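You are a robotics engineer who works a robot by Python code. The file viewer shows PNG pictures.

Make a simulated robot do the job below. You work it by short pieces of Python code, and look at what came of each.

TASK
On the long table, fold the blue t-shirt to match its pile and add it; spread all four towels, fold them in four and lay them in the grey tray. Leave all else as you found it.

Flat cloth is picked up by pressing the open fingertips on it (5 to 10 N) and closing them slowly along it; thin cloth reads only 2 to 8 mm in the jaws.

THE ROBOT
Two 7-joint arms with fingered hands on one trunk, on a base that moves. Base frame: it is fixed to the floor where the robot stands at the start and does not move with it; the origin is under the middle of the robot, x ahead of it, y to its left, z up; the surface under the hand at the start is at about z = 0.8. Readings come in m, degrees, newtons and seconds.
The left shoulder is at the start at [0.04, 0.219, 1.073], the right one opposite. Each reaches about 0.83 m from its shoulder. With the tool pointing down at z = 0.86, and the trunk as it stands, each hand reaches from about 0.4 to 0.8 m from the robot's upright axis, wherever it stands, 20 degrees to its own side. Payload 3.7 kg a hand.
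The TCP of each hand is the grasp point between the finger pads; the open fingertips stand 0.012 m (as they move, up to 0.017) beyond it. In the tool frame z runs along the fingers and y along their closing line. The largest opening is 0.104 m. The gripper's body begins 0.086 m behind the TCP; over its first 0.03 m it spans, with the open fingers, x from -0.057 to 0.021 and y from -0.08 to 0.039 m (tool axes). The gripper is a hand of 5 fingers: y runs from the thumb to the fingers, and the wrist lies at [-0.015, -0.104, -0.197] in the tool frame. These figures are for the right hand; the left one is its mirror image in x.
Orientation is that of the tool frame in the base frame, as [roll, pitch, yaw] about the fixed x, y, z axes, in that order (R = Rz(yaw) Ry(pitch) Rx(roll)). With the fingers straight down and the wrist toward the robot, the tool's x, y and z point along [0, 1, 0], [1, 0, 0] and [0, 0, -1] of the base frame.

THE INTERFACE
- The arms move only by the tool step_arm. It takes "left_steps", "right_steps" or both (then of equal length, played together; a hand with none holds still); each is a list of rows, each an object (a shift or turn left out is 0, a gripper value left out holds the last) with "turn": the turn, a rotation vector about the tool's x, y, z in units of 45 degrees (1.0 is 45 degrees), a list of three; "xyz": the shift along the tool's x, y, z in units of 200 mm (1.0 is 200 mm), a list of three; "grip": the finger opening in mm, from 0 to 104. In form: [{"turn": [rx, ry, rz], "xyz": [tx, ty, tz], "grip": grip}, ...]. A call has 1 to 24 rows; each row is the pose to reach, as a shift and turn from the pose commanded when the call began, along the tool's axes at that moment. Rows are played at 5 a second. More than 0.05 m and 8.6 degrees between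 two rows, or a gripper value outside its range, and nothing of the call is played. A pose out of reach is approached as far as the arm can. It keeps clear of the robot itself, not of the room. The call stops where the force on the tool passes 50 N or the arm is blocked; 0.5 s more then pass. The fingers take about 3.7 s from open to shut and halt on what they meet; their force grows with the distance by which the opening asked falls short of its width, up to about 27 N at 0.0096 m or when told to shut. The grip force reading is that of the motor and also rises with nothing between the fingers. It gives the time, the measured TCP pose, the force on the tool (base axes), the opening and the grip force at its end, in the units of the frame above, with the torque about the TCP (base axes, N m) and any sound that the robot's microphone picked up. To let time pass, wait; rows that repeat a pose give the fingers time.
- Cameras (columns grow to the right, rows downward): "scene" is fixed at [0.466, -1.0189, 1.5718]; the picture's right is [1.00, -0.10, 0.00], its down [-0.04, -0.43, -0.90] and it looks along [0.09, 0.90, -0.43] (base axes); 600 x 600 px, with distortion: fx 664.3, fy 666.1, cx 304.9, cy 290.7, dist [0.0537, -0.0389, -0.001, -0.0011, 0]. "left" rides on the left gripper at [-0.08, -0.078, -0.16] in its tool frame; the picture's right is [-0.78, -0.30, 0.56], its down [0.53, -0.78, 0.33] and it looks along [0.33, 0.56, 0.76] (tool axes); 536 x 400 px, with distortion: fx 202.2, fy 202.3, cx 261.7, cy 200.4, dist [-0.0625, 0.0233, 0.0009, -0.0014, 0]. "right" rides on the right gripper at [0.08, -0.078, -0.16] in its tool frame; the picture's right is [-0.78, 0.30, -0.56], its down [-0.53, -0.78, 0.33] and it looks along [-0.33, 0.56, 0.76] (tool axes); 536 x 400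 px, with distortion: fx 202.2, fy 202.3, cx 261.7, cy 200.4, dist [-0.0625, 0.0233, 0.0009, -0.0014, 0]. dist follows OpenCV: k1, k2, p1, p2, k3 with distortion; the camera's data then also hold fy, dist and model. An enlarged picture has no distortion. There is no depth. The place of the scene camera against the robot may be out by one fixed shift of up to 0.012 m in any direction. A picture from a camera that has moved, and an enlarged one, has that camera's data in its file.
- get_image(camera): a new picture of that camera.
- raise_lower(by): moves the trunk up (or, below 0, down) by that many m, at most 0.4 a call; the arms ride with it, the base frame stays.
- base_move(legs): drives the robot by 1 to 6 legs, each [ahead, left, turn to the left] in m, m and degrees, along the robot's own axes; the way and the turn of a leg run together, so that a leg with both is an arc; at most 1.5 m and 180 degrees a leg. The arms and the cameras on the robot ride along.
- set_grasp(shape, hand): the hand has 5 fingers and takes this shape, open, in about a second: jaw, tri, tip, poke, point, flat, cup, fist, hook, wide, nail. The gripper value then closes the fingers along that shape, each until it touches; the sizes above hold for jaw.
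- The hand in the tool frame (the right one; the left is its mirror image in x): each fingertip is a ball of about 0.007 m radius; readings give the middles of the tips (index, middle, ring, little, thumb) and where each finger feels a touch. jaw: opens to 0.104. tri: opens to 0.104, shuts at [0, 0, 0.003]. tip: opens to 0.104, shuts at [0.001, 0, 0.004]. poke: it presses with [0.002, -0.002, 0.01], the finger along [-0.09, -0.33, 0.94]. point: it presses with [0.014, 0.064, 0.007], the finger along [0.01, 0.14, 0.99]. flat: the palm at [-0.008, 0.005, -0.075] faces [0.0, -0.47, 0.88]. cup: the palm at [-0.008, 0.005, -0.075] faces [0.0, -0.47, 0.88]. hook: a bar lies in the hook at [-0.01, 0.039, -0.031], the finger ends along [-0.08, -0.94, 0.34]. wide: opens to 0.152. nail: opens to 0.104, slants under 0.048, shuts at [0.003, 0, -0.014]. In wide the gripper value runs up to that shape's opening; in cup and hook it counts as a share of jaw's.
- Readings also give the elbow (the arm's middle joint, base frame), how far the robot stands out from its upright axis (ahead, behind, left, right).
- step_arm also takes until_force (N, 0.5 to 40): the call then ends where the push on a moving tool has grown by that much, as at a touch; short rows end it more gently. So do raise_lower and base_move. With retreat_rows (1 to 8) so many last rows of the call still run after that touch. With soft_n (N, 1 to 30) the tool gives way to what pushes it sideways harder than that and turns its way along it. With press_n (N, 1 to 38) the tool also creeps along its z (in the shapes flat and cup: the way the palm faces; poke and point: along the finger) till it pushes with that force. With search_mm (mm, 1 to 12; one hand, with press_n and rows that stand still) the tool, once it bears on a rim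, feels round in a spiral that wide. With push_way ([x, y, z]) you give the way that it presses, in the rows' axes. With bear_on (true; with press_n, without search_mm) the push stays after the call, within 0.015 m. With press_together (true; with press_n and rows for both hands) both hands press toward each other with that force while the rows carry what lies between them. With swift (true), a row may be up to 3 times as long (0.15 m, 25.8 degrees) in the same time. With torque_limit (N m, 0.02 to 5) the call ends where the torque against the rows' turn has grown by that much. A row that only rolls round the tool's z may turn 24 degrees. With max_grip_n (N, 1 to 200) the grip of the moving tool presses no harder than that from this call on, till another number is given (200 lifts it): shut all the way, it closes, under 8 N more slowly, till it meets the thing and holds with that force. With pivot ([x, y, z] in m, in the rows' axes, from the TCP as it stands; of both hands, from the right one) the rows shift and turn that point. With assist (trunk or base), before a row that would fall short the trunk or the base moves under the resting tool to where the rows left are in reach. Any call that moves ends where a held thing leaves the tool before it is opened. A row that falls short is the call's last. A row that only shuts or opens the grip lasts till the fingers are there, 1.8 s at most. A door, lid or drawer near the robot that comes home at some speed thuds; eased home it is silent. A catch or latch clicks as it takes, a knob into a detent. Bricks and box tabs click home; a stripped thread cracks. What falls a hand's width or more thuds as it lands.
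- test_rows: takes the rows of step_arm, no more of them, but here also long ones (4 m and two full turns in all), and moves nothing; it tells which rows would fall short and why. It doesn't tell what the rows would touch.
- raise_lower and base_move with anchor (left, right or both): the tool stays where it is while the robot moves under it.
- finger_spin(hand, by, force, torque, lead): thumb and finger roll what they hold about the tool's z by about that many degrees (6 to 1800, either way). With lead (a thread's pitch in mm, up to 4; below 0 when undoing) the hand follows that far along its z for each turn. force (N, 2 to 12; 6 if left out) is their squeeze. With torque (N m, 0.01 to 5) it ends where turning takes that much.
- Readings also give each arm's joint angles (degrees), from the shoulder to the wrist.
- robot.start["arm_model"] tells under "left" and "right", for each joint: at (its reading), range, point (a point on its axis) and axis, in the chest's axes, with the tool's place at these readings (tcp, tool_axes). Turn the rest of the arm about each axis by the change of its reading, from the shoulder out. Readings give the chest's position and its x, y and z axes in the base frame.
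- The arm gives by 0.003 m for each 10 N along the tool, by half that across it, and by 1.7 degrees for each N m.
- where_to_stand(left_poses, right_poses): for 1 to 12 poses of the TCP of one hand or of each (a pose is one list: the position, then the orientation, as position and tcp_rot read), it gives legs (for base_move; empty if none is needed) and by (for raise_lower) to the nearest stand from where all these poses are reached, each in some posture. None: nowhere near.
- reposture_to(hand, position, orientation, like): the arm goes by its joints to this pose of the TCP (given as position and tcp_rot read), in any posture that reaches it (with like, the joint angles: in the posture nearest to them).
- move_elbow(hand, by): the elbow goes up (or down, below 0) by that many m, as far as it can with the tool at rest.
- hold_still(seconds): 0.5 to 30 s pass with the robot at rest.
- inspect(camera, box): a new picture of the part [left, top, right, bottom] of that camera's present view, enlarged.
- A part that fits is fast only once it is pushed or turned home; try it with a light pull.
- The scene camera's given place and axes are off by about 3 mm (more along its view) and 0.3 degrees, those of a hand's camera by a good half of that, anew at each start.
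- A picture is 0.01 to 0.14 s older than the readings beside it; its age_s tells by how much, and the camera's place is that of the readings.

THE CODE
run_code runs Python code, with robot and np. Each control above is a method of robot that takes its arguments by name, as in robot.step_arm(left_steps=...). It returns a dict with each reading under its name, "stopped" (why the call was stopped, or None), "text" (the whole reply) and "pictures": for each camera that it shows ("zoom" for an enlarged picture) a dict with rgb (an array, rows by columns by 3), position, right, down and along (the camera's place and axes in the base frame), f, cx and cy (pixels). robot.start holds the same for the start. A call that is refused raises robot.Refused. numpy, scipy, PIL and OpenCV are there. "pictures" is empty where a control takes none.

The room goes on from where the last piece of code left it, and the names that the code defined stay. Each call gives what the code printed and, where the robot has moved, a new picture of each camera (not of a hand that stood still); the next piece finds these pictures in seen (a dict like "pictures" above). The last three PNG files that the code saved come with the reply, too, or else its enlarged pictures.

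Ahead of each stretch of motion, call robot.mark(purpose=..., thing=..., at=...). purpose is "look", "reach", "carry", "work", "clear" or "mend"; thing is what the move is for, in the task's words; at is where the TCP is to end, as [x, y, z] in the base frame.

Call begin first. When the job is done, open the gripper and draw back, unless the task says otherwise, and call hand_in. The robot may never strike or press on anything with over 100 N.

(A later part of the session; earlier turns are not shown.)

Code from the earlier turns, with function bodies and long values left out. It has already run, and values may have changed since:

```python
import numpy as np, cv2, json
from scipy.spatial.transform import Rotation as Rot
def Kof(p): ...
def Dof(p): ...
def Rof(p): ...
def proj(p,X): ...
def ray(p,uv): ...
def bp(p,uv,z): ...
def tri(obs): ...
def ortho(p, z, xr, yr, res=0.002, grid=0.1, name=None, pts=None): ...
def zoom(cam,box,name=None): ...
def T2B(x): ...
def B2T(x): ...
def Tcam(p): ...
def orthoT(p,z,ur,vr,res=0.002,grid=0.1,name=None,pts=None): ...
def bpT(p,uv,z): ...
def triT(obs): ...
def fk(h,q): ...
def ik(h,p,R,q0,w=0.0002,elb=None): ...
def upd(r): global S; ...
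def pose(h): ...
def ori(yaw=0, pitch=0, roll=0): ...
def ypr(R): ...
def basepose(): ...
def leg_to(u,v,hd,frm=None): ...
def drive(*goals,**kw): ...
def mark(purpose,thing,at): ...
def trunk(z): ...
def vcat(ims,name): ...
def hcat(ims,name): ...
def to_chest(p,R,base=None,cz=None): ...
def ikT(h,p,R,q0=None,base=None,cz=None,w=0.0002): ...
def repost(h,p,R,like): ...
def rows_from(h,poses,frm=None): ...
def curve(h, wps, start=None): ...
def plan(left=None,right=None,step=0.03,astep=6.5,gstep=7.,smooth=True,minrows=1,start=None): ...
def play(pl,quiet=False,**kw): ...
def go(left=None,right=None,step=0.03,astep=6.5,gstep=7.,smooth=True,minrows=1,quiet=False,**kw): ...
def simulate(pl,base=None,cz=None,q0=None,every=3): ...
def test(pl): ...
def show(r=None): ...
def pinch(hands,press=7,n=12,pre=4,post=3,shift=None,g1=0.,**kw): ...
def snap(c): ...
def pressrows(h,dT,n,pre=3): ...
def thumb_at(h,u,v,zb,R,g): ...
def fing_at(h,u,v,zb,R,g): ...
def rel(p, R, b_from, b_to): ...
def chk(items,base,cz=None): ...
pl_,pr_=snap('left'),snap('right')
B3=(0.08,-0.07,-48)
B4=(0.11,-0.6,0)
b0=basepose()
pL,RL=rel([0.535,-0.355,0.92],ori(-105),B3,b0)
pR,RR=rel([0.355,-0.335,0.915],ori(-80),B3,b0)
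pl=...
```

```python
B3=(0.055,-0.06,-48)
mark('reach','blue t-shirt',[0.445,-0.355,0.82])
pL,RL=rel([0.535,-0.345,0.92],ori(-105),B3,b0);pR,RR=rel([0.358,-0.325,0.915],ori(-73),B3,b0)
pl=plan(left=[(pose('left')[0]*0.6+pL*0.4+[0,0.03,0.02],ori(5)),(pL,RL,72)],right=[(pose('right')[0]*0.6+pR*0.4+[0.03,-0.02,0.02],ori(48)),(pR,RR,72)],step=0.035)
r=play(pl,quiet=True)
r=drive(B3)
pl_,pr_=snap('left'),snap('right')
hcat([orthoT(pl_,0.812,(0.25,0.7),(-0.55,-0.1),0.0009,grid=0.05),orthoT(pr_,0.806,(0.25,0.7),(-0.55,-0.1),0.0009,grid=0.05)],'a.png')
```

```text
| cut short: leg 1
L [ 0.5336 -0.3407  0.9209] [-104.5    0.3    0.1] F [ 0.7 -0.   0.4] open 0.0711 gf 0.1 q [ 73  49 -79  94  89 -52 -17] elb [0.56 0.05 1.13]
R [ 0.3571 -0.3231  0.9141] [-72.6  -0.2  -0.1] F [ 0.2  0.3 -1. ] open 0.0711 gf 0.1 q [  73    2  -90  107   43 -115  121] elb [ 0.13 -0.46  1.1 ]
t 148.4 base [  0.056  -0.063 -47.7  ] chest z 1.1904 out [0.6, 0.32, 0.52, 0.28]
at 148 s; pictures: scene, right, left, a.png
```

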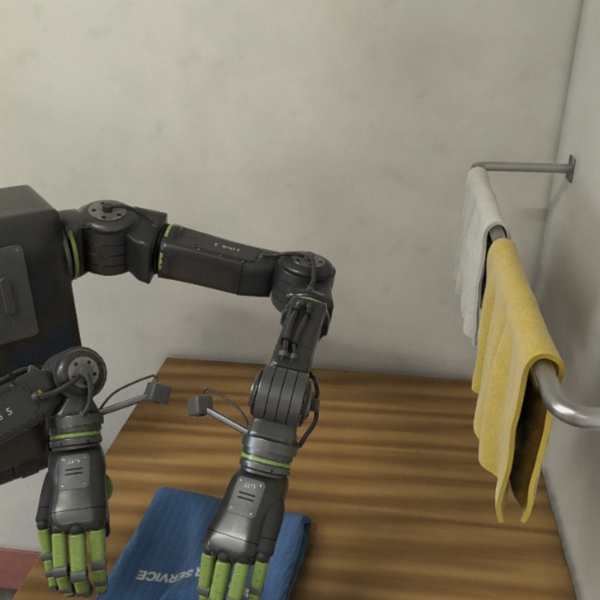

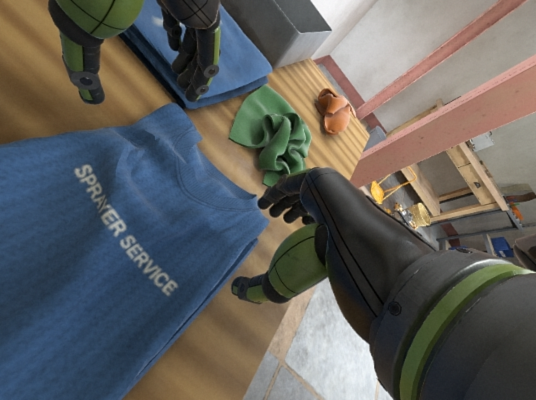

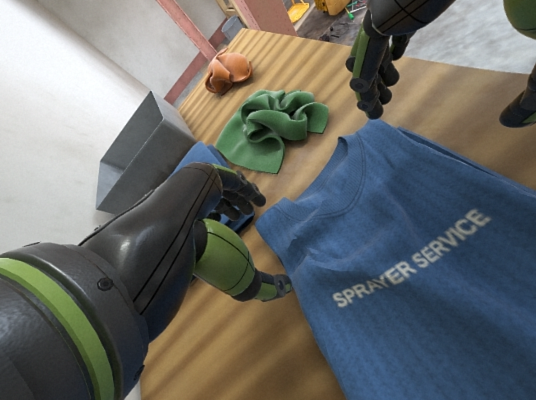

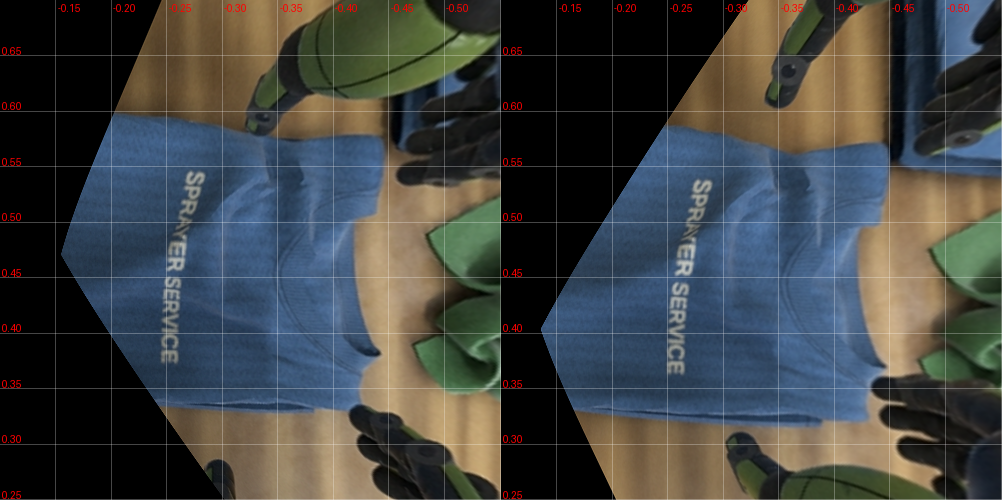

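```python
r=go(left=[([0.546,-0.347,0.865],ori(-105),68),([0.547,-0.348,0.83],)],right=[([0.351,-0.338,0.858],ori(-73),68),([0.351,-0.339,0.82],)],step=0.016)
r=pinch(['left','right'],press=8,n=14,pre=6,post=3)
zoom('left',[190,150,370,330],'z2.png');zoom('right',[160,150,340,330],'z3.png');
```

```text
L [ 0.5478 -0.3472  0.8299] [-105.1    0.1    0.1] F [0.6 0.2 0.3] open 0.0679 gf 0.0 q [ 64  44 -80  82  89 -45 -28] elb [0.54 0.03 1.09]
R [ 0.3519 -0.3386  0.8198] [-73.1   0.   -0.1] F [ 0.5  0.4 -0.7] open 0.0675 gf 5.0 q [  72    3 -106  100   40 -101  128] elb [ 0.12 -0.46  1.09]
t 150.3 base [  0.056  -0.063 -47.6  ] chest z 1.1905 out [0.61, 0.32, 0.5, 0.28]
  | left_mean force: [0.42, -0.17, 6.66]
  | right_mean force: [0.67, -0.6, 7.32]
L [ 0.5475 -0.3493  0.8163] [-105.     0.5    0.2] F [-1.   0.6  8. ] open 0.0129 gf 26.8 q [ 63  43 -80  80  90 -44 -30] elb [0.54 0.03 1.08]
R [ 0.3524 -0.3395  0.8126] [-73.    0.5   0.1] F [ 1.2 -1.   7.7] open 0.0136 gf 27.3 q [  71    3 -106  100   39 -100  128] elb [ 0.12 -0.46  1.08]
t 158.2 base [  0.056  -0.063 -47.6  ] chest z 1.1903 out [0.61, 0.32, 0.49, 0.28]
at 158 s; pictures: scene, right, left, z2.png, z3.png
```

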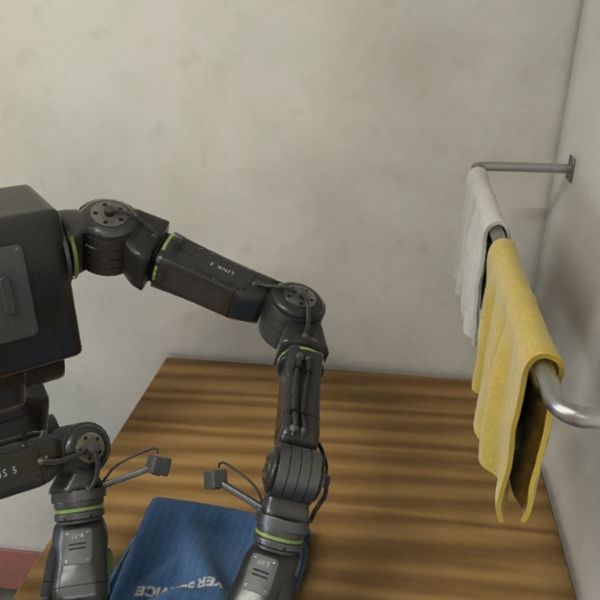

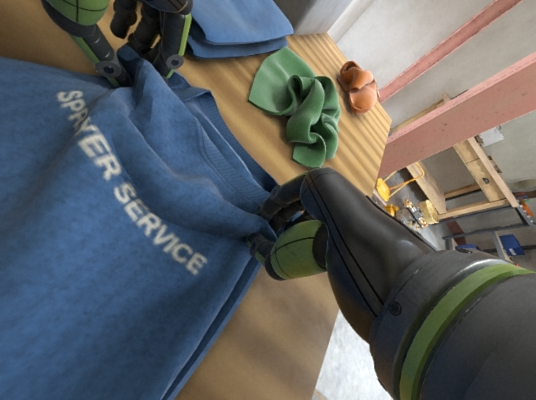

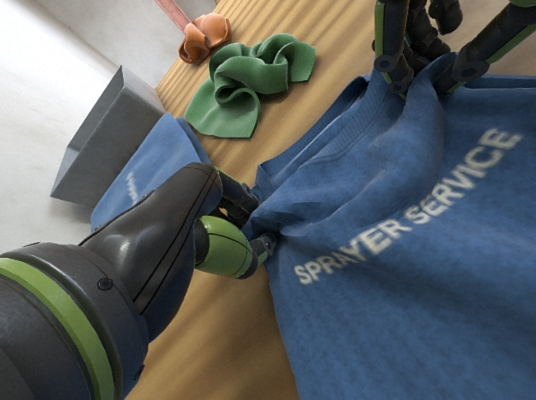

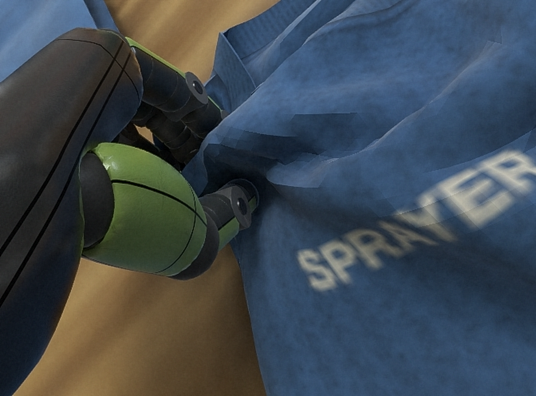

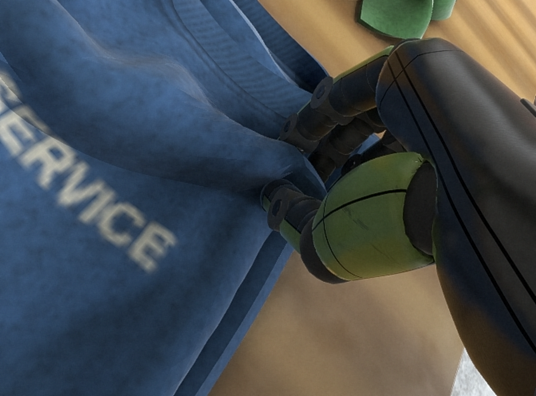

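```python
mark('carry','blue t-shirt',[0.83,-0.6,0.87])
r=go(left=[([0.548,-0.345,0.845],),([0.548,-0.335,0.89],ori(-105,6))],right=[([0.353,-0.335,0.84],),([0.353,-0.325,0.885],ori(-73,6))],step=0.014)
zoom('left',[170,30,480,330],'z2.png');zoom('right',[60,30,380,400],'z3.png');
```

```text
L [ 0.5479 -0.3335  0.8858] [-105.     5.5   -0.3] F [ 0.1  0.1 -0.5] open 0.0119 gf 27.4 q [ 65  51 -75  90  93 -46 -28] elb [0.55 0.07 1.11]
R [ 0.3522 -0.3247  0.8809] [-72.9   5.5  -0.2] F [ 0.2  0.4 -1.5] open 0.0126 gf 26.9 q [  78    0 -104  106   44 -110  131] elb [ 0.14 -0.45  1.12]
t 160.6 base [  0.056  -0.063 -47.6  ] chest z 1.1903 out [0.6, 0.32, 0.53, 0.27]
at 161 s; pictures: scene, right, left, z2.png, z3.png
```

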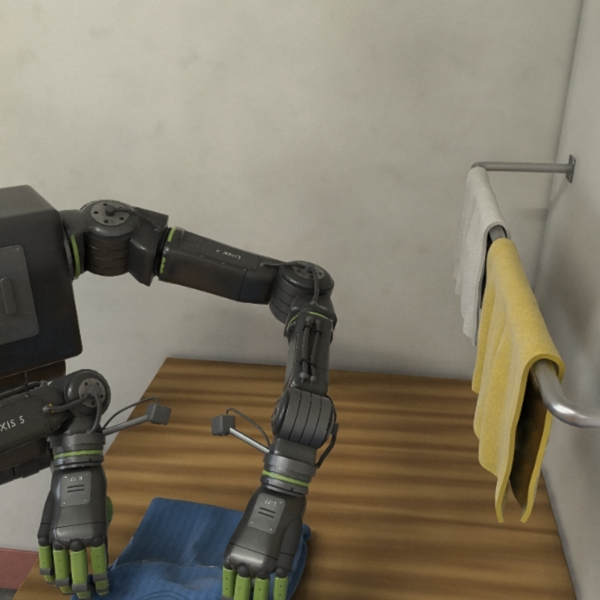

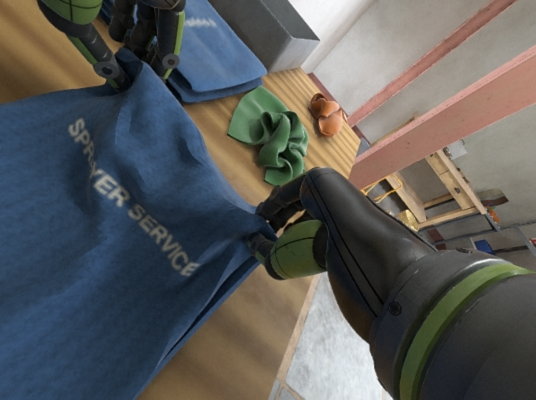

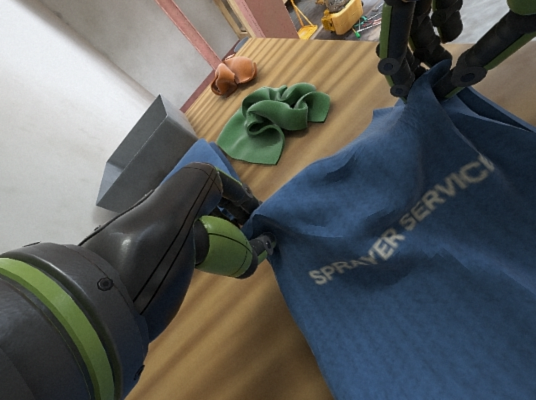

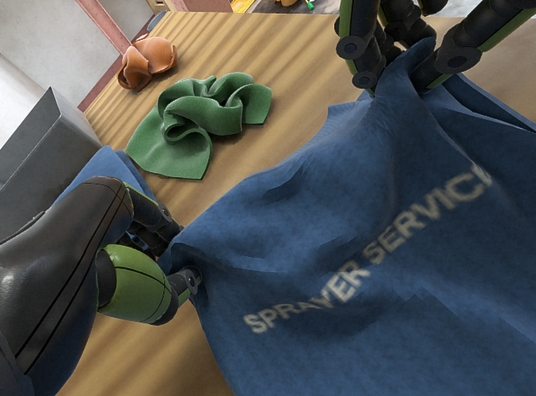

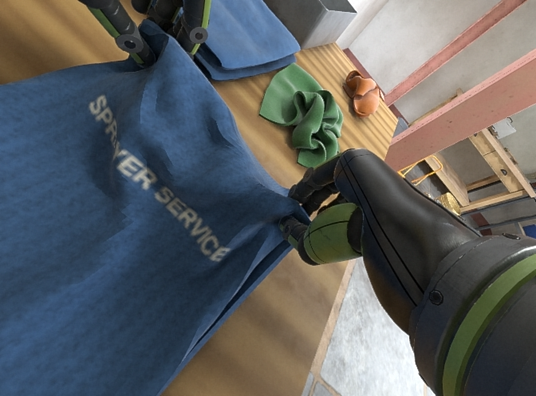

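```python
def pair(c,hd,pitch,sep=0.196,yl=-12.4,yr=19.6,dz=0.005):
    a=np.radians(hd);n=np.array([-np.sin(a),np.cos(a),0]);c=np.array(c,float)
    Rh=Rot.from_euler('z',hd,degrees=True).as_matrix()@Rot.from_euler('y',-pitch,degrees=True).as_matrix()
    return (c+n*sep/2+[0,0,dz/2],Rh@ori(yl)),(c-n*sep/2-[0,0,dz/2],Rh@ori(yr))
w=[pair([0.445,-0.325,0.95],-88,14),pair([0.43,-0.33,1.03],-78,24)]
pl=plan(left=[x[0] for x in w],right=[x[1] for x in w],step=0.018)
simulate(pl,every=4)
r=play(pl)
zoom('scene',[60,380,340,600],'z1.png');
```

```text
l 0 [ 0.548 -0.331  0.897] [ 65  53 -75  93  92 -45 -26] elb [0.55 0.08 1.11] 
l 4 [ 0.54  -0.319  0.971] [ 67  62 -71 108  84 -38 -11] elb [0.55 0.13 1.13] 
l 8 [ 0.526 -0.31   1.033] [ 66  68 -65 120  67 -37  12] elb [0.55 0.16 1.14] 
r 0 [ 0.352 -0.325  0.892] [  79   -1 -103  107   44 -112  130] elb [ 0.15 -0.45  1.13] 
r 4 [ 0.345 -0.331  0.966] [  94   -3 -105  113   53 -115  130] elb [ 0.16 -0.45  1.21] 
r 8 [ 0.334 -0.35   1.028] [ 104    0 -104  122   54 -115  125] elb [ 0.14 -0.45  1.27] 
L [ 0.5263 -0.3091  1.0322] [-91.7  23.4   5.7] F [ 0.   0.3 -0.5] open 0.0115 gf 26.6 q [ 69  69 -69 120  68 -36  13] elb [0.54 0.16 1.15]
R [ 0.333  -0.351   1.0274] [-56.8  22.7  -8.3] F [ 0.8  0.5 -1.1] open 0.0109 gf 26.8 q [ 107    0 -106  122   56 -113  127] elb [ 0.14 -0.45  1.28]
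t 163.5 base [  0.056  -0.063 -47.6  ] chest z 1.1911 out [0.55, 0.32, 0.58, 0.27]
at 164 s; pictures: scene, right, left, z1.png
```

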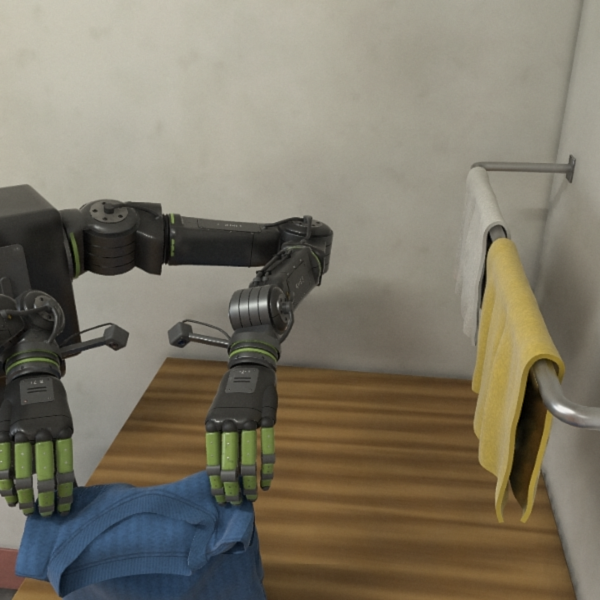

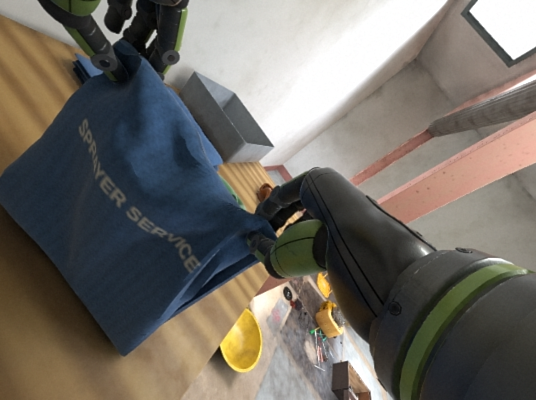

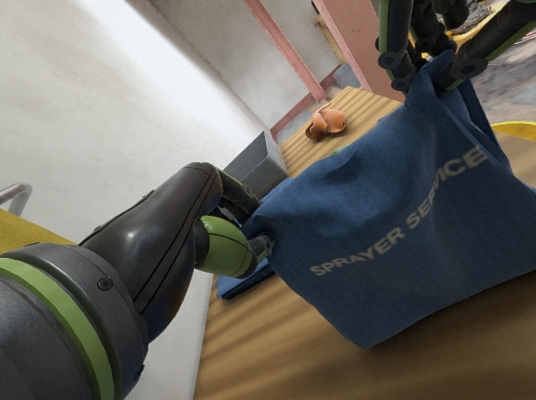

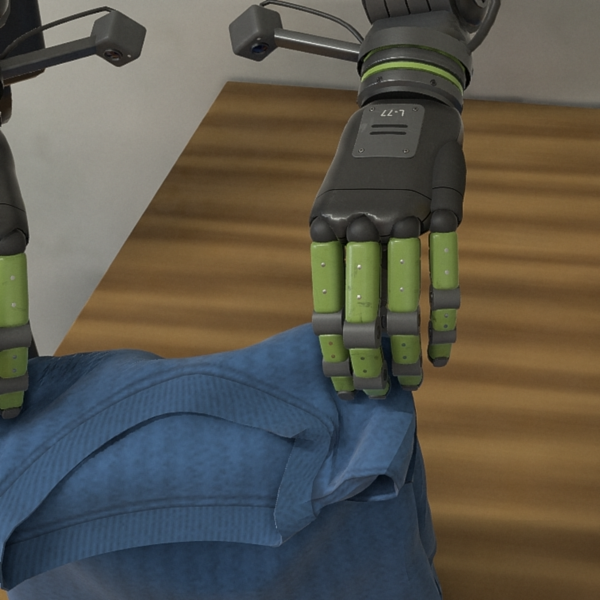

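```python
b=basepose();a=np.radians(b[2]);c=np.array([b[0]+0.475*np.cos(a),b[1]+0.475*np.sin(a),1.18])
w=[pair([0.41,-0.365,1.11],-64,33),pair(c,b[2],40)]
pl=plan(left=[x[0] for x in w],right=[x[1] for x in w],step=0.018,astep=4)
simulate(pl,every=4)
r=play(pl,quiet=True)
r=drive((0.07,-0.6,0))
```

```text
l 0 [ 0.524 -0.31   1.042] [ 69  69 -68 122  63 -37  18] elb [0.55 0.16 1.15] 
l 4 [ 0.505 -0.319  1.097] [ 70  65 -61 131  45 -50  41] elb [0.55 0.14 1.15] 
l 8 [ 0.47  -0.336  1.157] [ 78  50 -61 138  31 -80  58] elb [0.56 0.06 1.15] 
l 11 [ 0.449 -0.347  1.182] [ 83  40 -63 137  26 -96  63] elb [ 0.56 -0.    1.17] 
r 0 [ 0.332 -0.357  1.037] [ 109    1 -106  124   55 -112  125] elb [ 0.14 -0.45  1.29] 
r 4 [ 0.325 -0.395  1.092] [ 117   13 -106  132   48 -104  114] elb [ 0.08 -0.48  1.33] 
r 8 [ 0.312 -0.451  1.152] [ 124   35 -108  138   37  -84   96] elb [-0.04 -0.52  1.34] 
r 11 [ 0.304 -0.48   1.178] [ 126   46 -110  138   33  -71   86] elb [-0.11 -0.53  1.33] 
L [ 0.5489 -0.5022  1.1822] [-15.8  38.9  10. ] F [ 0.6 -0.3 -0.3] open 0.0077 gf 26.9 q [ 83  40 -63 138  26 -95  64] elb [ 0.36 -0.19  1.17]
R [ 0.5501 -0.6969  1.1761] [ 24.9  37.2 -15.6] F [-0.1 -0.2 -0.7] open 0.0059 gf 26.5 q [ 133   43 -116  138   33  -68   91] elb [ 0.3  -1.02  1.35]
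t 171.5 base [ 0.072 -0.598  0.4  ] chest z 1.1908 out [0.51, 0.32, 0.48, 0.5]
at 172 s; pictures: scene, right, left
```

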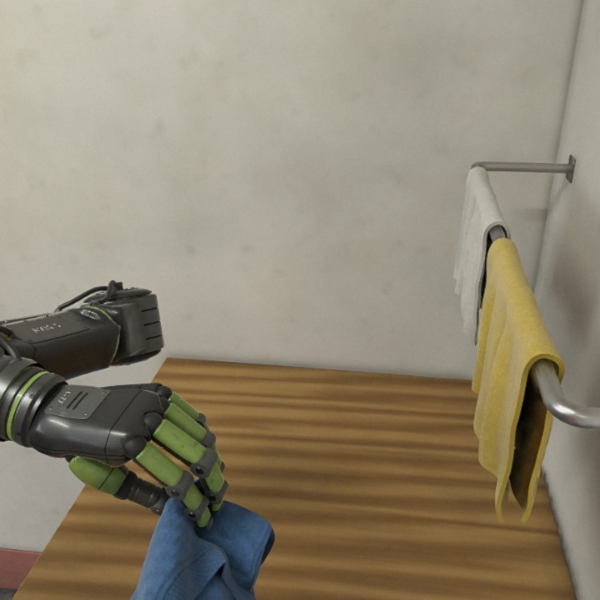

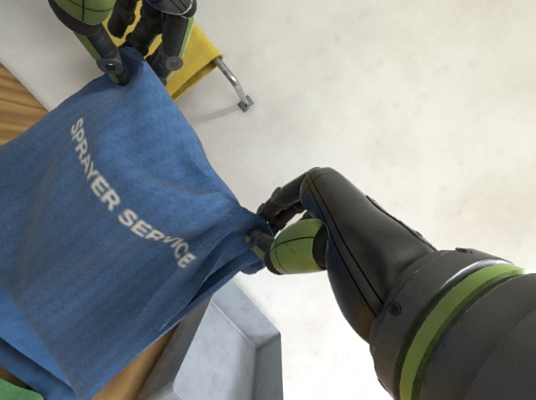

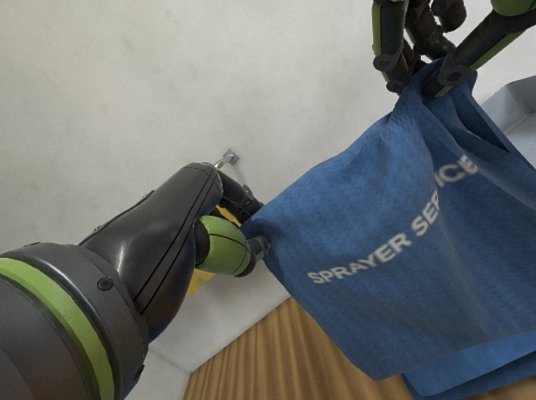

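```python
pl_,pr_=snap('left'),snap('right')
zoom('left',[320,260,536,400],'z2.png');zoom('right',[0,200,280,400],'z3.png');zoom('left',[370,20,536,190],'z1.png')
for uv,p in [((377,380),pl_),((80,399),pr_)]:
    d=B2T(ray(p,uv)[0]);o=B2T(p['position'])
    for u in [0.54,0.55,0.56,0.57]: print(o+d*(u-o[0])/d[0])
print(bpT(pl_,[(402,374),(416,397),(536,331)],0.85),bpT(pl_,[(410,390)],0.80))
print(triT([(pl_,(231,156)),(pr_,(246,103))]))
```

```text
[ 0.54   -0.464   0.9558]
[ 0.55   -0.458   0.9384]
[ 0.56   -0.4519  0.9209]
[ 0.57   -0.4459  0.9035]
[ 0.54   -0.7234  0.8763]
[ 0.55   -0.7278  0.8553]
[ 0.56   -0.7322  0.8342]
[ 0.57   -0.7366  0.8131]
[[ 0.591  -0.4686  0.85  ]
 [ 0.563  -0.4687  0.85  ]
 [ 0.5666 -0.6388  0.85  ]] [[ 0.5966 -0.4542  0.8   ]]
(array([ 1.0805, -0.453 ,  1.2855]), [0.0077, 0.0077])
at 173 s; pictures: z2.png, z3.png, z1.png
```

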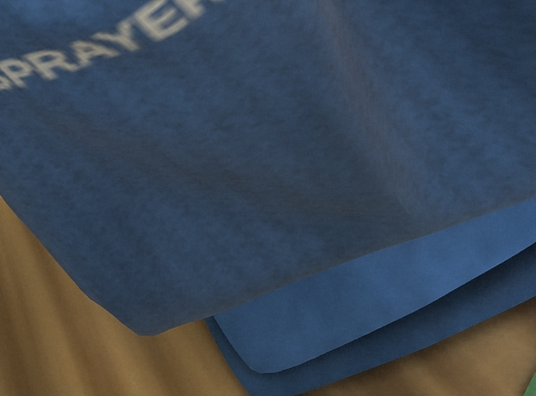

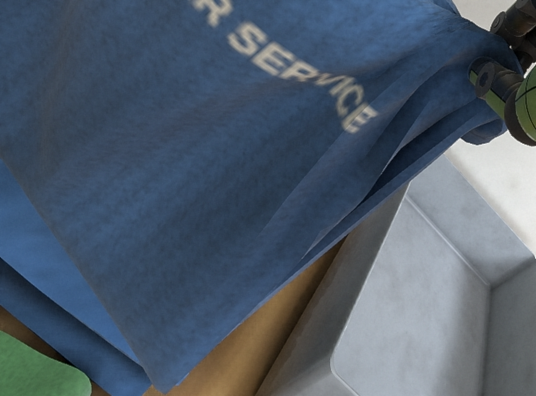

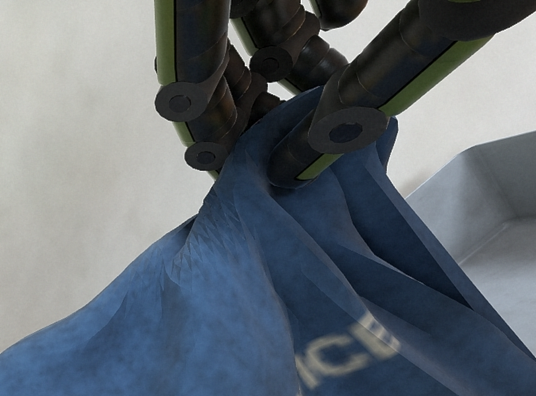

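```python
def pair2(uL,uR,vc,zL,zR,pitch):
    (pl1,Rl),(pr1,Rr)=pair([0,vc,0],0,pitch)
    return ([uL,pl1[1],zL],Rl),([uR,pr1[1],zR],Rr)
w=[pair2(0.568,0.572,-0.608,1.10,1.115,38),pair2(0.64,0.65,-0.61,1.04,1.05,32),pair2(0.715,0.73,-0.61,0.965,0.968,24),pair2(0.762,0.783,-0.61,0.895,0.892,16)]
pl=plan(left=[x[0] for x in w],right=[x[1] for x in w],step=0.018,astep=4)
simulate(pl,every=6)
r=play(pl)
pl_,pr_=snap('left'),snap('right')
hcat([orthoT(pl_,0.86,(0.48,0.97),(-0.82,-0.38),0.0009,grid=0.05),orthoT(pr_,0.855,(0.48,0.97),(-0.82,-0.38),0.0009,grid=0.05)],'a.png')
```

```text
l 0 [ 0.549 -0.504  1.169] [ 82  39 -65 137  23 -95  64] elb [ 0.37 -0.19  1.16] 
l 6 [ 0.578 -0.511  1.086] [ 72  39 -73 132  12 -86  67] elb [ 0.36 -0.19  1.12] 
l 12 [ 0.68  -0.512  1.003] [ 69  34 -75 104  16 -66  62] elb [ 0.37 -0.21  1.1 ] 
l 18 [ 0.745 -0.512  0.924] [ 68  25 -77  78  25 -52  53] elb [ 0.39 -0.26  1.09] 
l 21 [ 0.762 -0.512  0.895] [ 68  21 -77  68  30 -47  49] elb [ 0.39 -0.28  1.08] 
r 0 [ 0.551 -0.699  1.167] [ 131   45 -118  138   31  -68   91] elb [ 0.3  -1.02  1.34] 
r 6 [ 0.583 -0.707  1.101] [ 121   44 -122  133   20  -64   93] elb [ 0.32 -1.02  1.31] 
r 12 [ 0.692 -0.708  1.01 ] [ 108   35 -125  103   22  -43   91] elb [ 0.37 -0.98  1.27] 
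r 18 [ 0.763 -0.708  0.924] [  99   22 -130   74   36  -24   84] elb [ 0.41 -0.92  1.23] 
r 21 [ 0.783 -0.708  0.892] [  97   15 -138   61   49  -15   79] elb [ 0.42 -0.88  1.21] 
L [ 0.7621 -0.5121  0.8962] [-12.9  16.1   3.3] F [0.4 0.1 0.4] open 0.0073 gf 27.1 q [ 69  22 -78  70  30 -47  50] elb [ 0.39 -0.28  1.08]
R [ 0.7824 -0.7064  0.8927] [20.3 15.1 -5.5] F [0.6 0.1 0.3] open 0.0049 gf 27.2 q [  93   19 -125   63   49  -22   67] elb [ 0.42 -0.9   1.19]
t 178.5 base [ 0.072 -0.598  0.4  ] chest z 1.1897 out [0.76, 0.32, 0.4, 0.38]
at 179 s; pictures: scene, right, left, a.png
```

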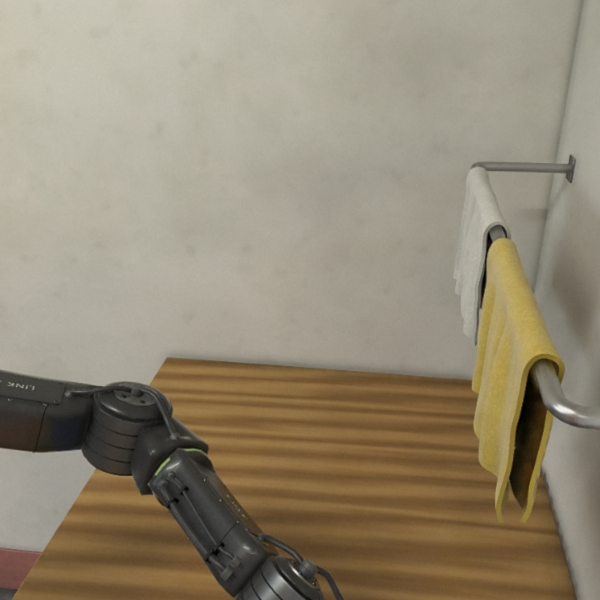

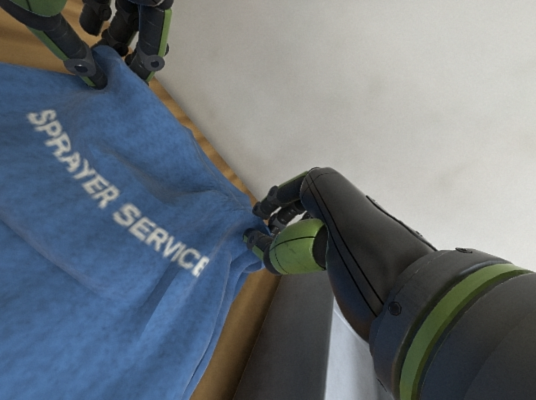

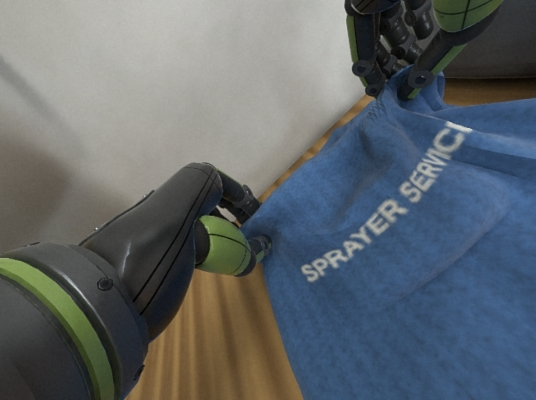

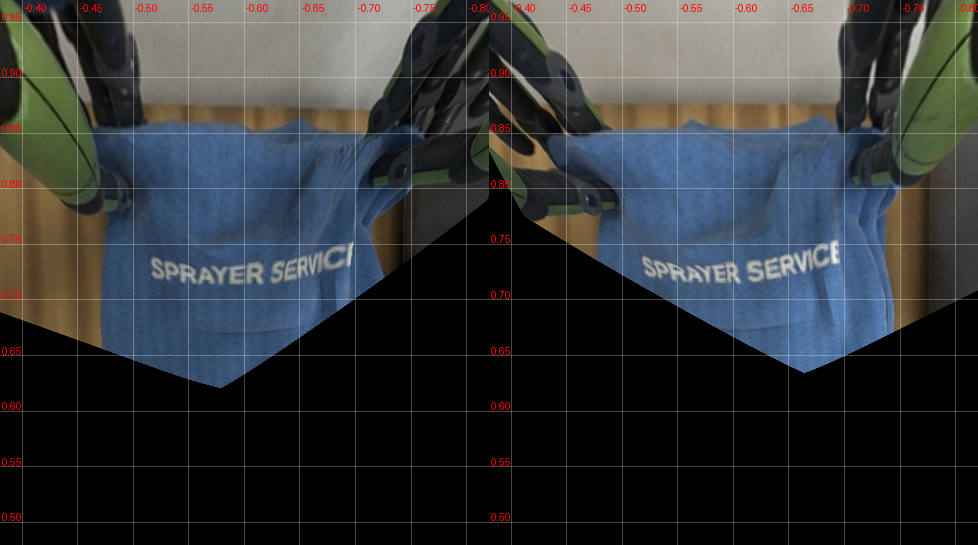

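```python
w=[pair2(0.768,0.788,-0.61,0.876,0.872,2)]
pl=plan(left=[x[0] for x in w],right=[x[1] for x in w],step=0.008,astep=3)
simulate(pl,every=6)
r=play(pl)
pl_,pr_=snap('left'),snap('right')
hcat([orthoT(pl_,0.86,(0.48,0.97),(-0.82,-0.38),0.0009,grid=0.05),orthoT(pr_,0.855,(0.48,0.97),(-0.82,-0.38),0.0009,grid=0.05)],'a.png')
```

```text
l 0 [ 0.763 -0.512  0.892] [ 70  20 -78  65  35 -47  46] elb [ 0.4  -0.29  1.09] 
l 4 [ 0.768 -0.512  0.876] [ 72  12 -74  48  51 -51  28] elb [ 0.41 -0.33  1.1 ] 
r 0 [ 0.783 -0.707  0.889] [  93   17 -128   58   65  -19   55] elb [ 0.42 -0.89  1.19] 
r 4 [ 0.788 -0.708  0.872] [  85   12 -113   38   99  -33   10] elb [ 0.43 -0.86  1.15] 
L [ 0.768  -0.5121  0.876 ] [-12.3   1.8   0.6] F [ 0.3 -0.1  1.3] open 0.007 gf 26.8 q [ 72  14 -77  51  52 -51  30] elb [ 0.41 -0.32  1.1 ]
R [ 0.7888 -0.7092  0.8731] [19.5  2.  -0.8] F [0.4 0.7 2.1] open 0.0049 gf 27.7 q [  87   11 -117   40  101  -31   13] elb [ 0.43 -0.86  1.16]
t 180.1 base [ 0.072 -0.598  0.4  ] chest z 1.1894 out [0.77, 0.32, 0.35, 0.34]
at 180 s; pictures: scene, right, left, a.png
```

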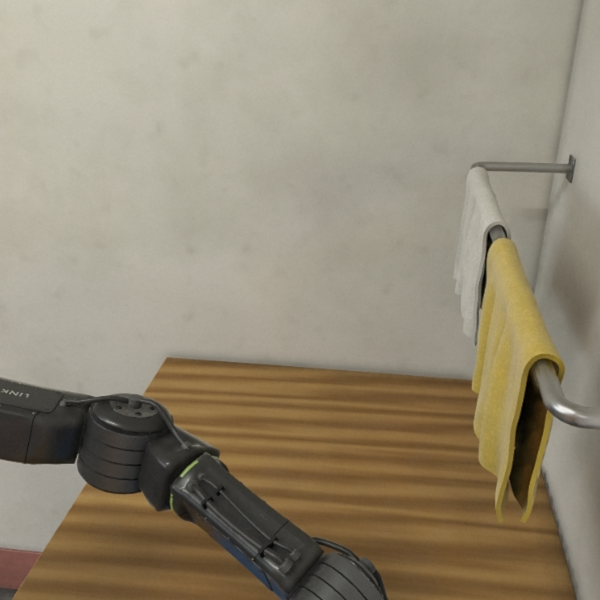

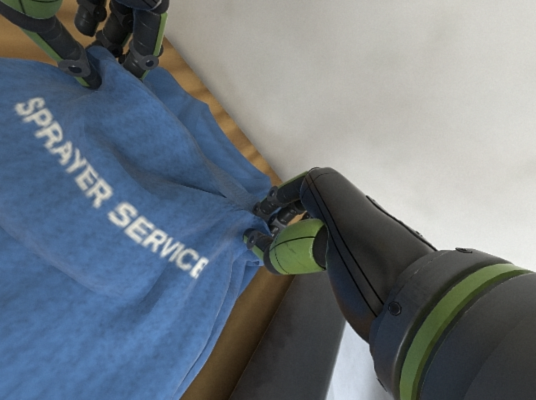

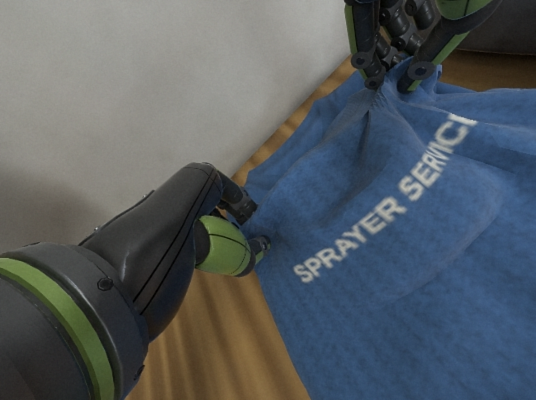

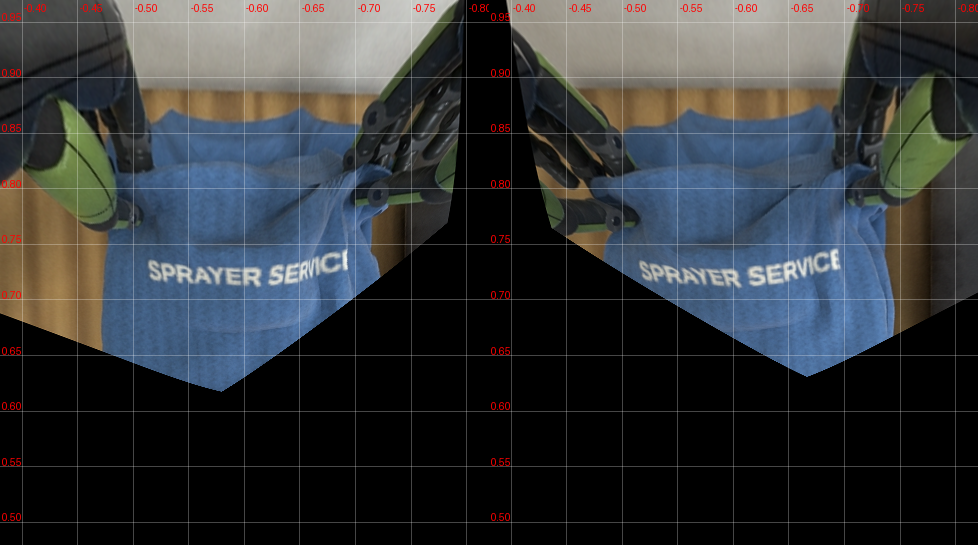

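```python
mark('mend','blue t-shirt',[0.785,-0.61,0.877])
w=[pair2(0.775,0.793,-0.61,0.935,0.932,22),pair2(0.80,0.815,-0.61,0.985,0.982,40),pair2(0.842,0.857,-0.61,0.978,0.975,46)]
pl=plan(left=[x[0] for x in w],right=[x[1] for x in w],step=0.018,astep=4.5)
simulate(pl,every=6)
r=play(pl)
zoom('scene',[380,440,560,600],'z1.png');
```

```text
l 0 [ 0.768 -0.512  0.885] [ 72  14 -77  53  49 -50  33] elb [ 0.41 -0.31  1.1 ] 
l 6 [ 0.79  -0.512  0.978] [ 64  22 -68  76   6 -45  55] elb [ 0.38 -0.27  1.07] 
l 10 [ 0.842 -0.512  0.978] [ 62  15 -63  59 -16 -31  66] elb [ 0.39 -0.31  1.05] 
r 0 [ 0.789 -0.709  0.882] [  89   13 -120   45   97  -28   18] elb [ 0.43 -0.87  1.17] 
r 6 [ 0.806 -0.708  0.975] [ 83  28 -99  72  13 -32  73] elb [ 0.4  -0.94  1.15] 
r 10 [ 0.857 -0.708  0.975] [ 74  21 -87  55 -16 -24  85] elb [ 0.41 -0.91  1.11] 
L [ 0.8416 -0.5111  0.9769] [-17.7  44.3  12.6] F [-0.  -0.4  0.1] open 0.0056 gf 27.1 q [ 64  18 -70  62 -15 -32  72] elb [ 0.39 -0.3   1.06]
R [ 0.8557 -0.7077  0.9735] [ 27.3  42.5 -19.1] F [-0.1 -0.5 -0.5] open 0.0046 gf 26.6 q [ 76  21 -92  57 -16 -25  89] elb [ 0.41 -0.91  1.12]
t 183.0 base [ 0.072 -0.598  0.4  ] chest z 1.1913 out [0.81, 0.32, 0.38, 0.38]
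at 183 s; pictures: scene, right, left, z1.png
```

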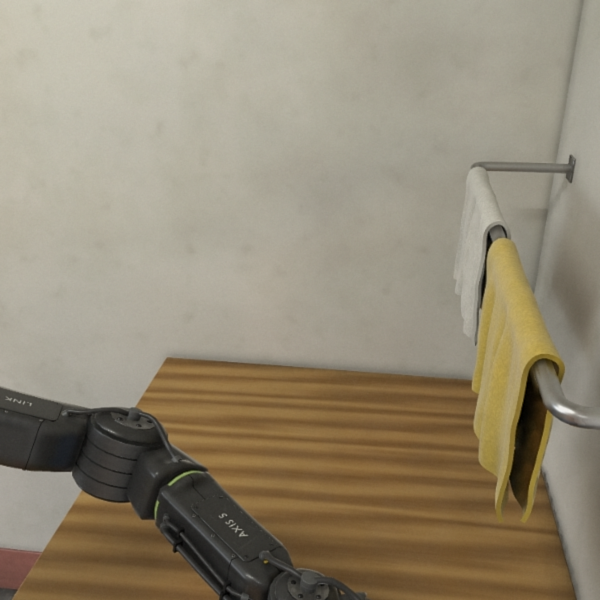

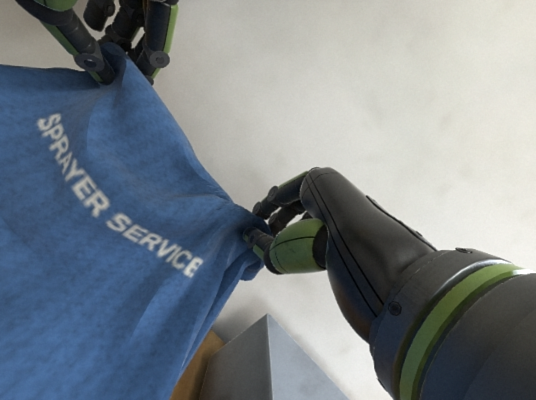

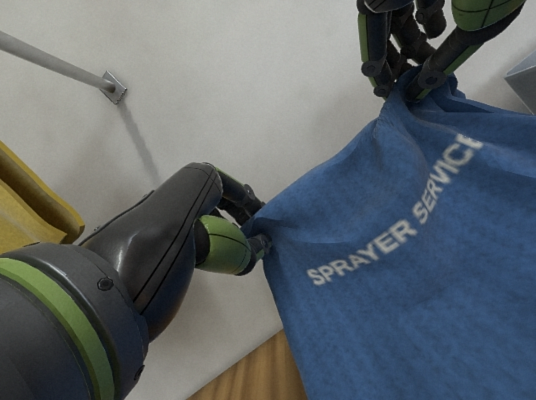

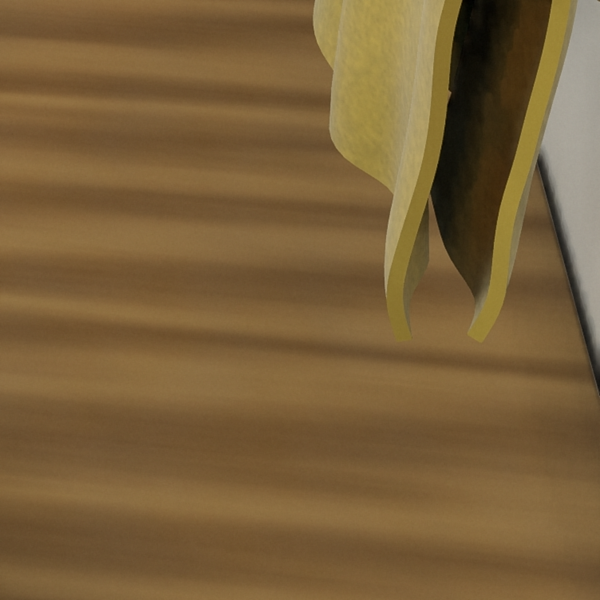

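```python
w=[pair2(0.838,0.853,-0.61,0.94,0.937,46),pair2(0.802,0.818,-0.61,0.922,0.919,44),pair2(0.775,0.792,-0.61,0.902,0.899,34),pair2(0.765,0.783,-0.61,0.884,0.881,16)]
pl=plan(left=[x[0] for x in w],right=[x[1] for x in w],step=0.012,astep=4)
r=play(pl)
pl_,pr_=snap('left'),snap('right')
hcat([orthoT(pl_,0.86,(0.48,0.97),(-0.82,-0.38),0.0009,grid=0.05),orthoT(pr_,0.855,(0.48,0.97),(-0.82,-0.38),0.0009,grid=0.05)],'a.png')
```

```text
L [ 0.7664 -0.5127  0.8856] [-12.9  15.7   3.3] F [1.9 0.1 4.2] open 0.0053 gf 27.2 q [ 69  21 -80  67  30 -45  50] elb [ 0.39 -0.28  1.09]
R [ 0.7843 -0.7074  0.8819] [20.3 15.2 -5.5] F [ 0.4 -0.2  1.9] open 0.0038 gf 26.9 q [  89   19 -119   61   48  -23   62] elb [ 0.42 -0.91  1.17]
t 188.3 base [ 0.072 -0.598  0.4  ] chest z 1.1906 out [0.76, 0.32, 0.39, 0.39]
at 189 s; pictures: scene, right, left, a.png
```

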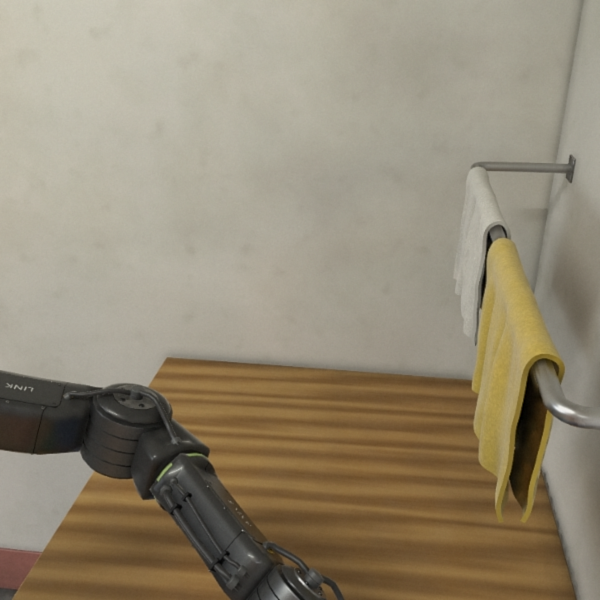

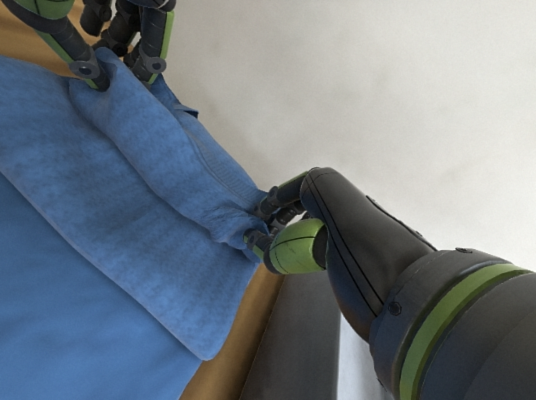

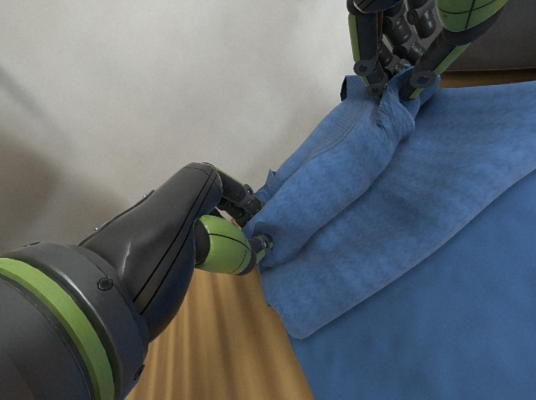

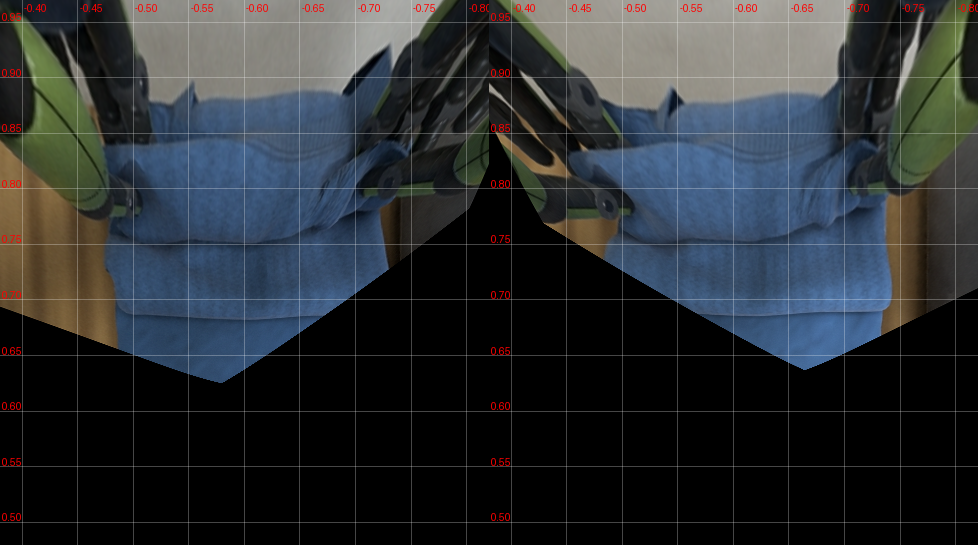

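```python
w=[pair2(0.636,0.654,-0.608,0.885,0.881,16)]
r=play(plan(left=[x[0] for x in w],right=[x[1] for x in w],step=0.012,astep=4))
pl_,pr_=snap('left'),snap('right')
hcat([orthoT(pl_,0.86,(0.48,0.97),(-0.82,-0.38),0.0009,grid=0.05),orthoT(pr_,0.855,(0.48,0.97),(-0.82,-0.38),0.0009,grid=0.05)],'a.png')
```

```text
L [ 0.636  -0.5111  0.8838] [-12.9  16.1   3.6] F [ 2.5 -0.7  2.1] open 0.0053 gf 27.0 q [ 62  35 -80 104  17 -63  66] elb [ 0.35 -0.21  1.06]
R [ 0.6528 -0.7061  0.8815] [20.2 15.  -5.6] F [1.2 0.9 0.6] open 0.0035 gf 26.3 q [  88   36 -114  100   23  -46   82] elb [ 0.38 -0.99  1.17]
t 192.3 base [ 0.072 -0.598  0.4  ] chest z 1.1881 out [0.62, 0.32, 0.45, 0.46]
at 192 s; pictures: scene, right, left, a.png
```

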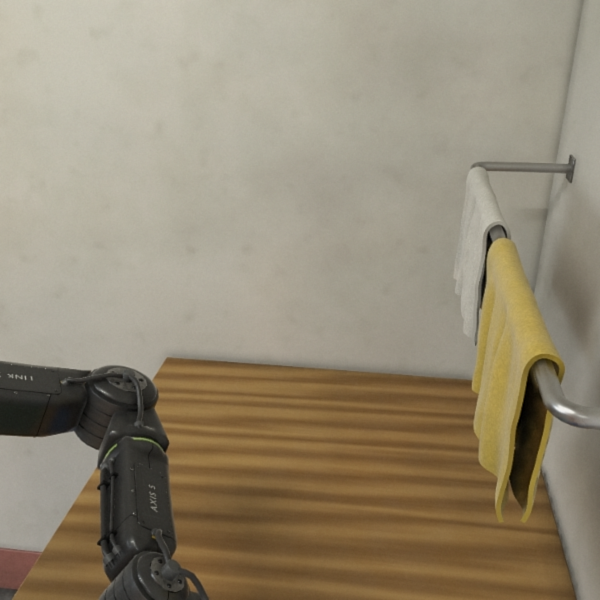

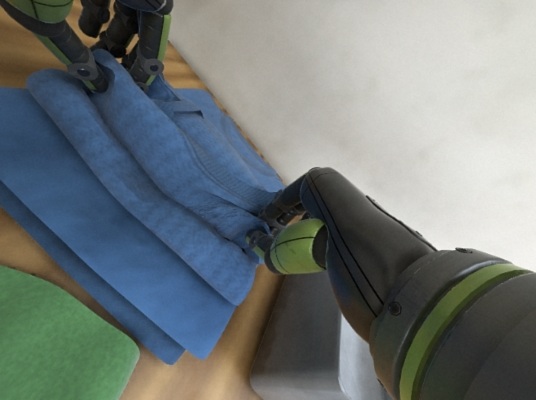

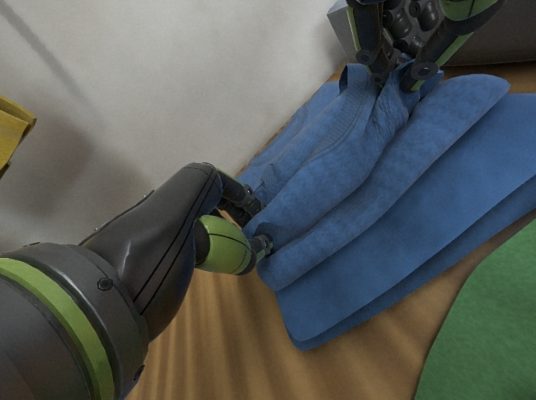

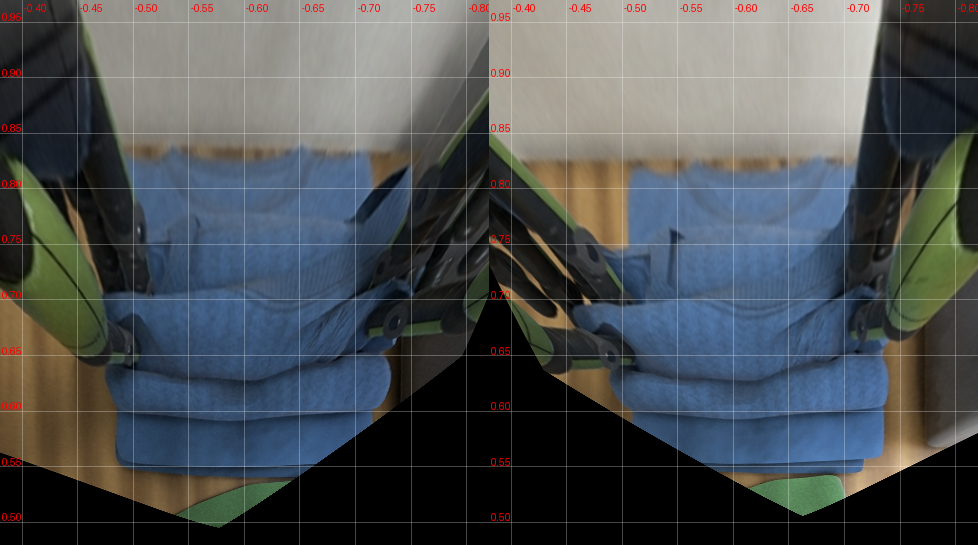

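```python
w=[pair2(0.582,0.598,-0.608,0.882,0.877,14)]
r=play(plan(left=[x[0] for x in w],right=[x[1] for x in w],step=0.009,astep=4))
pl_,pr_=snap('left'),snap('right')
hcat([orthoT(pl_,0.845,(0.45,0.94),(-0.82,-0.38),0.0009,grid=0.05),orthoT(pr_,0.84,(0.45,0.94),(-0.82,-0.38),0.0009,grid=0.05)],'a.png')
```

```text
L [ 0.5817 -0.5096  0.8834] [-12.6  13.6   2.9] F [ 3.1 -1.5  2.6] open 0.0056 gf 27.2 q [ 59  39 -81 114  16 -70  69] elb [ 0.33 -0.2   1.06]
R [ 0.5986 -0.7055  0.8766] [20.4 13.2 -4.4] F [1.4 1.3 1.3] open 0.0035 gf 27.3 q [  86   40 -113  111   20  -52   84] elb [ 0.37 -1.01  1.16]
t 194.7 base [ 0.072 -0.598  0.4  ] chest z 1.1905 out [0.57, 0.32, 0.47, 0.48]
at 195 s; pictures: scene, right, left, a.png
```

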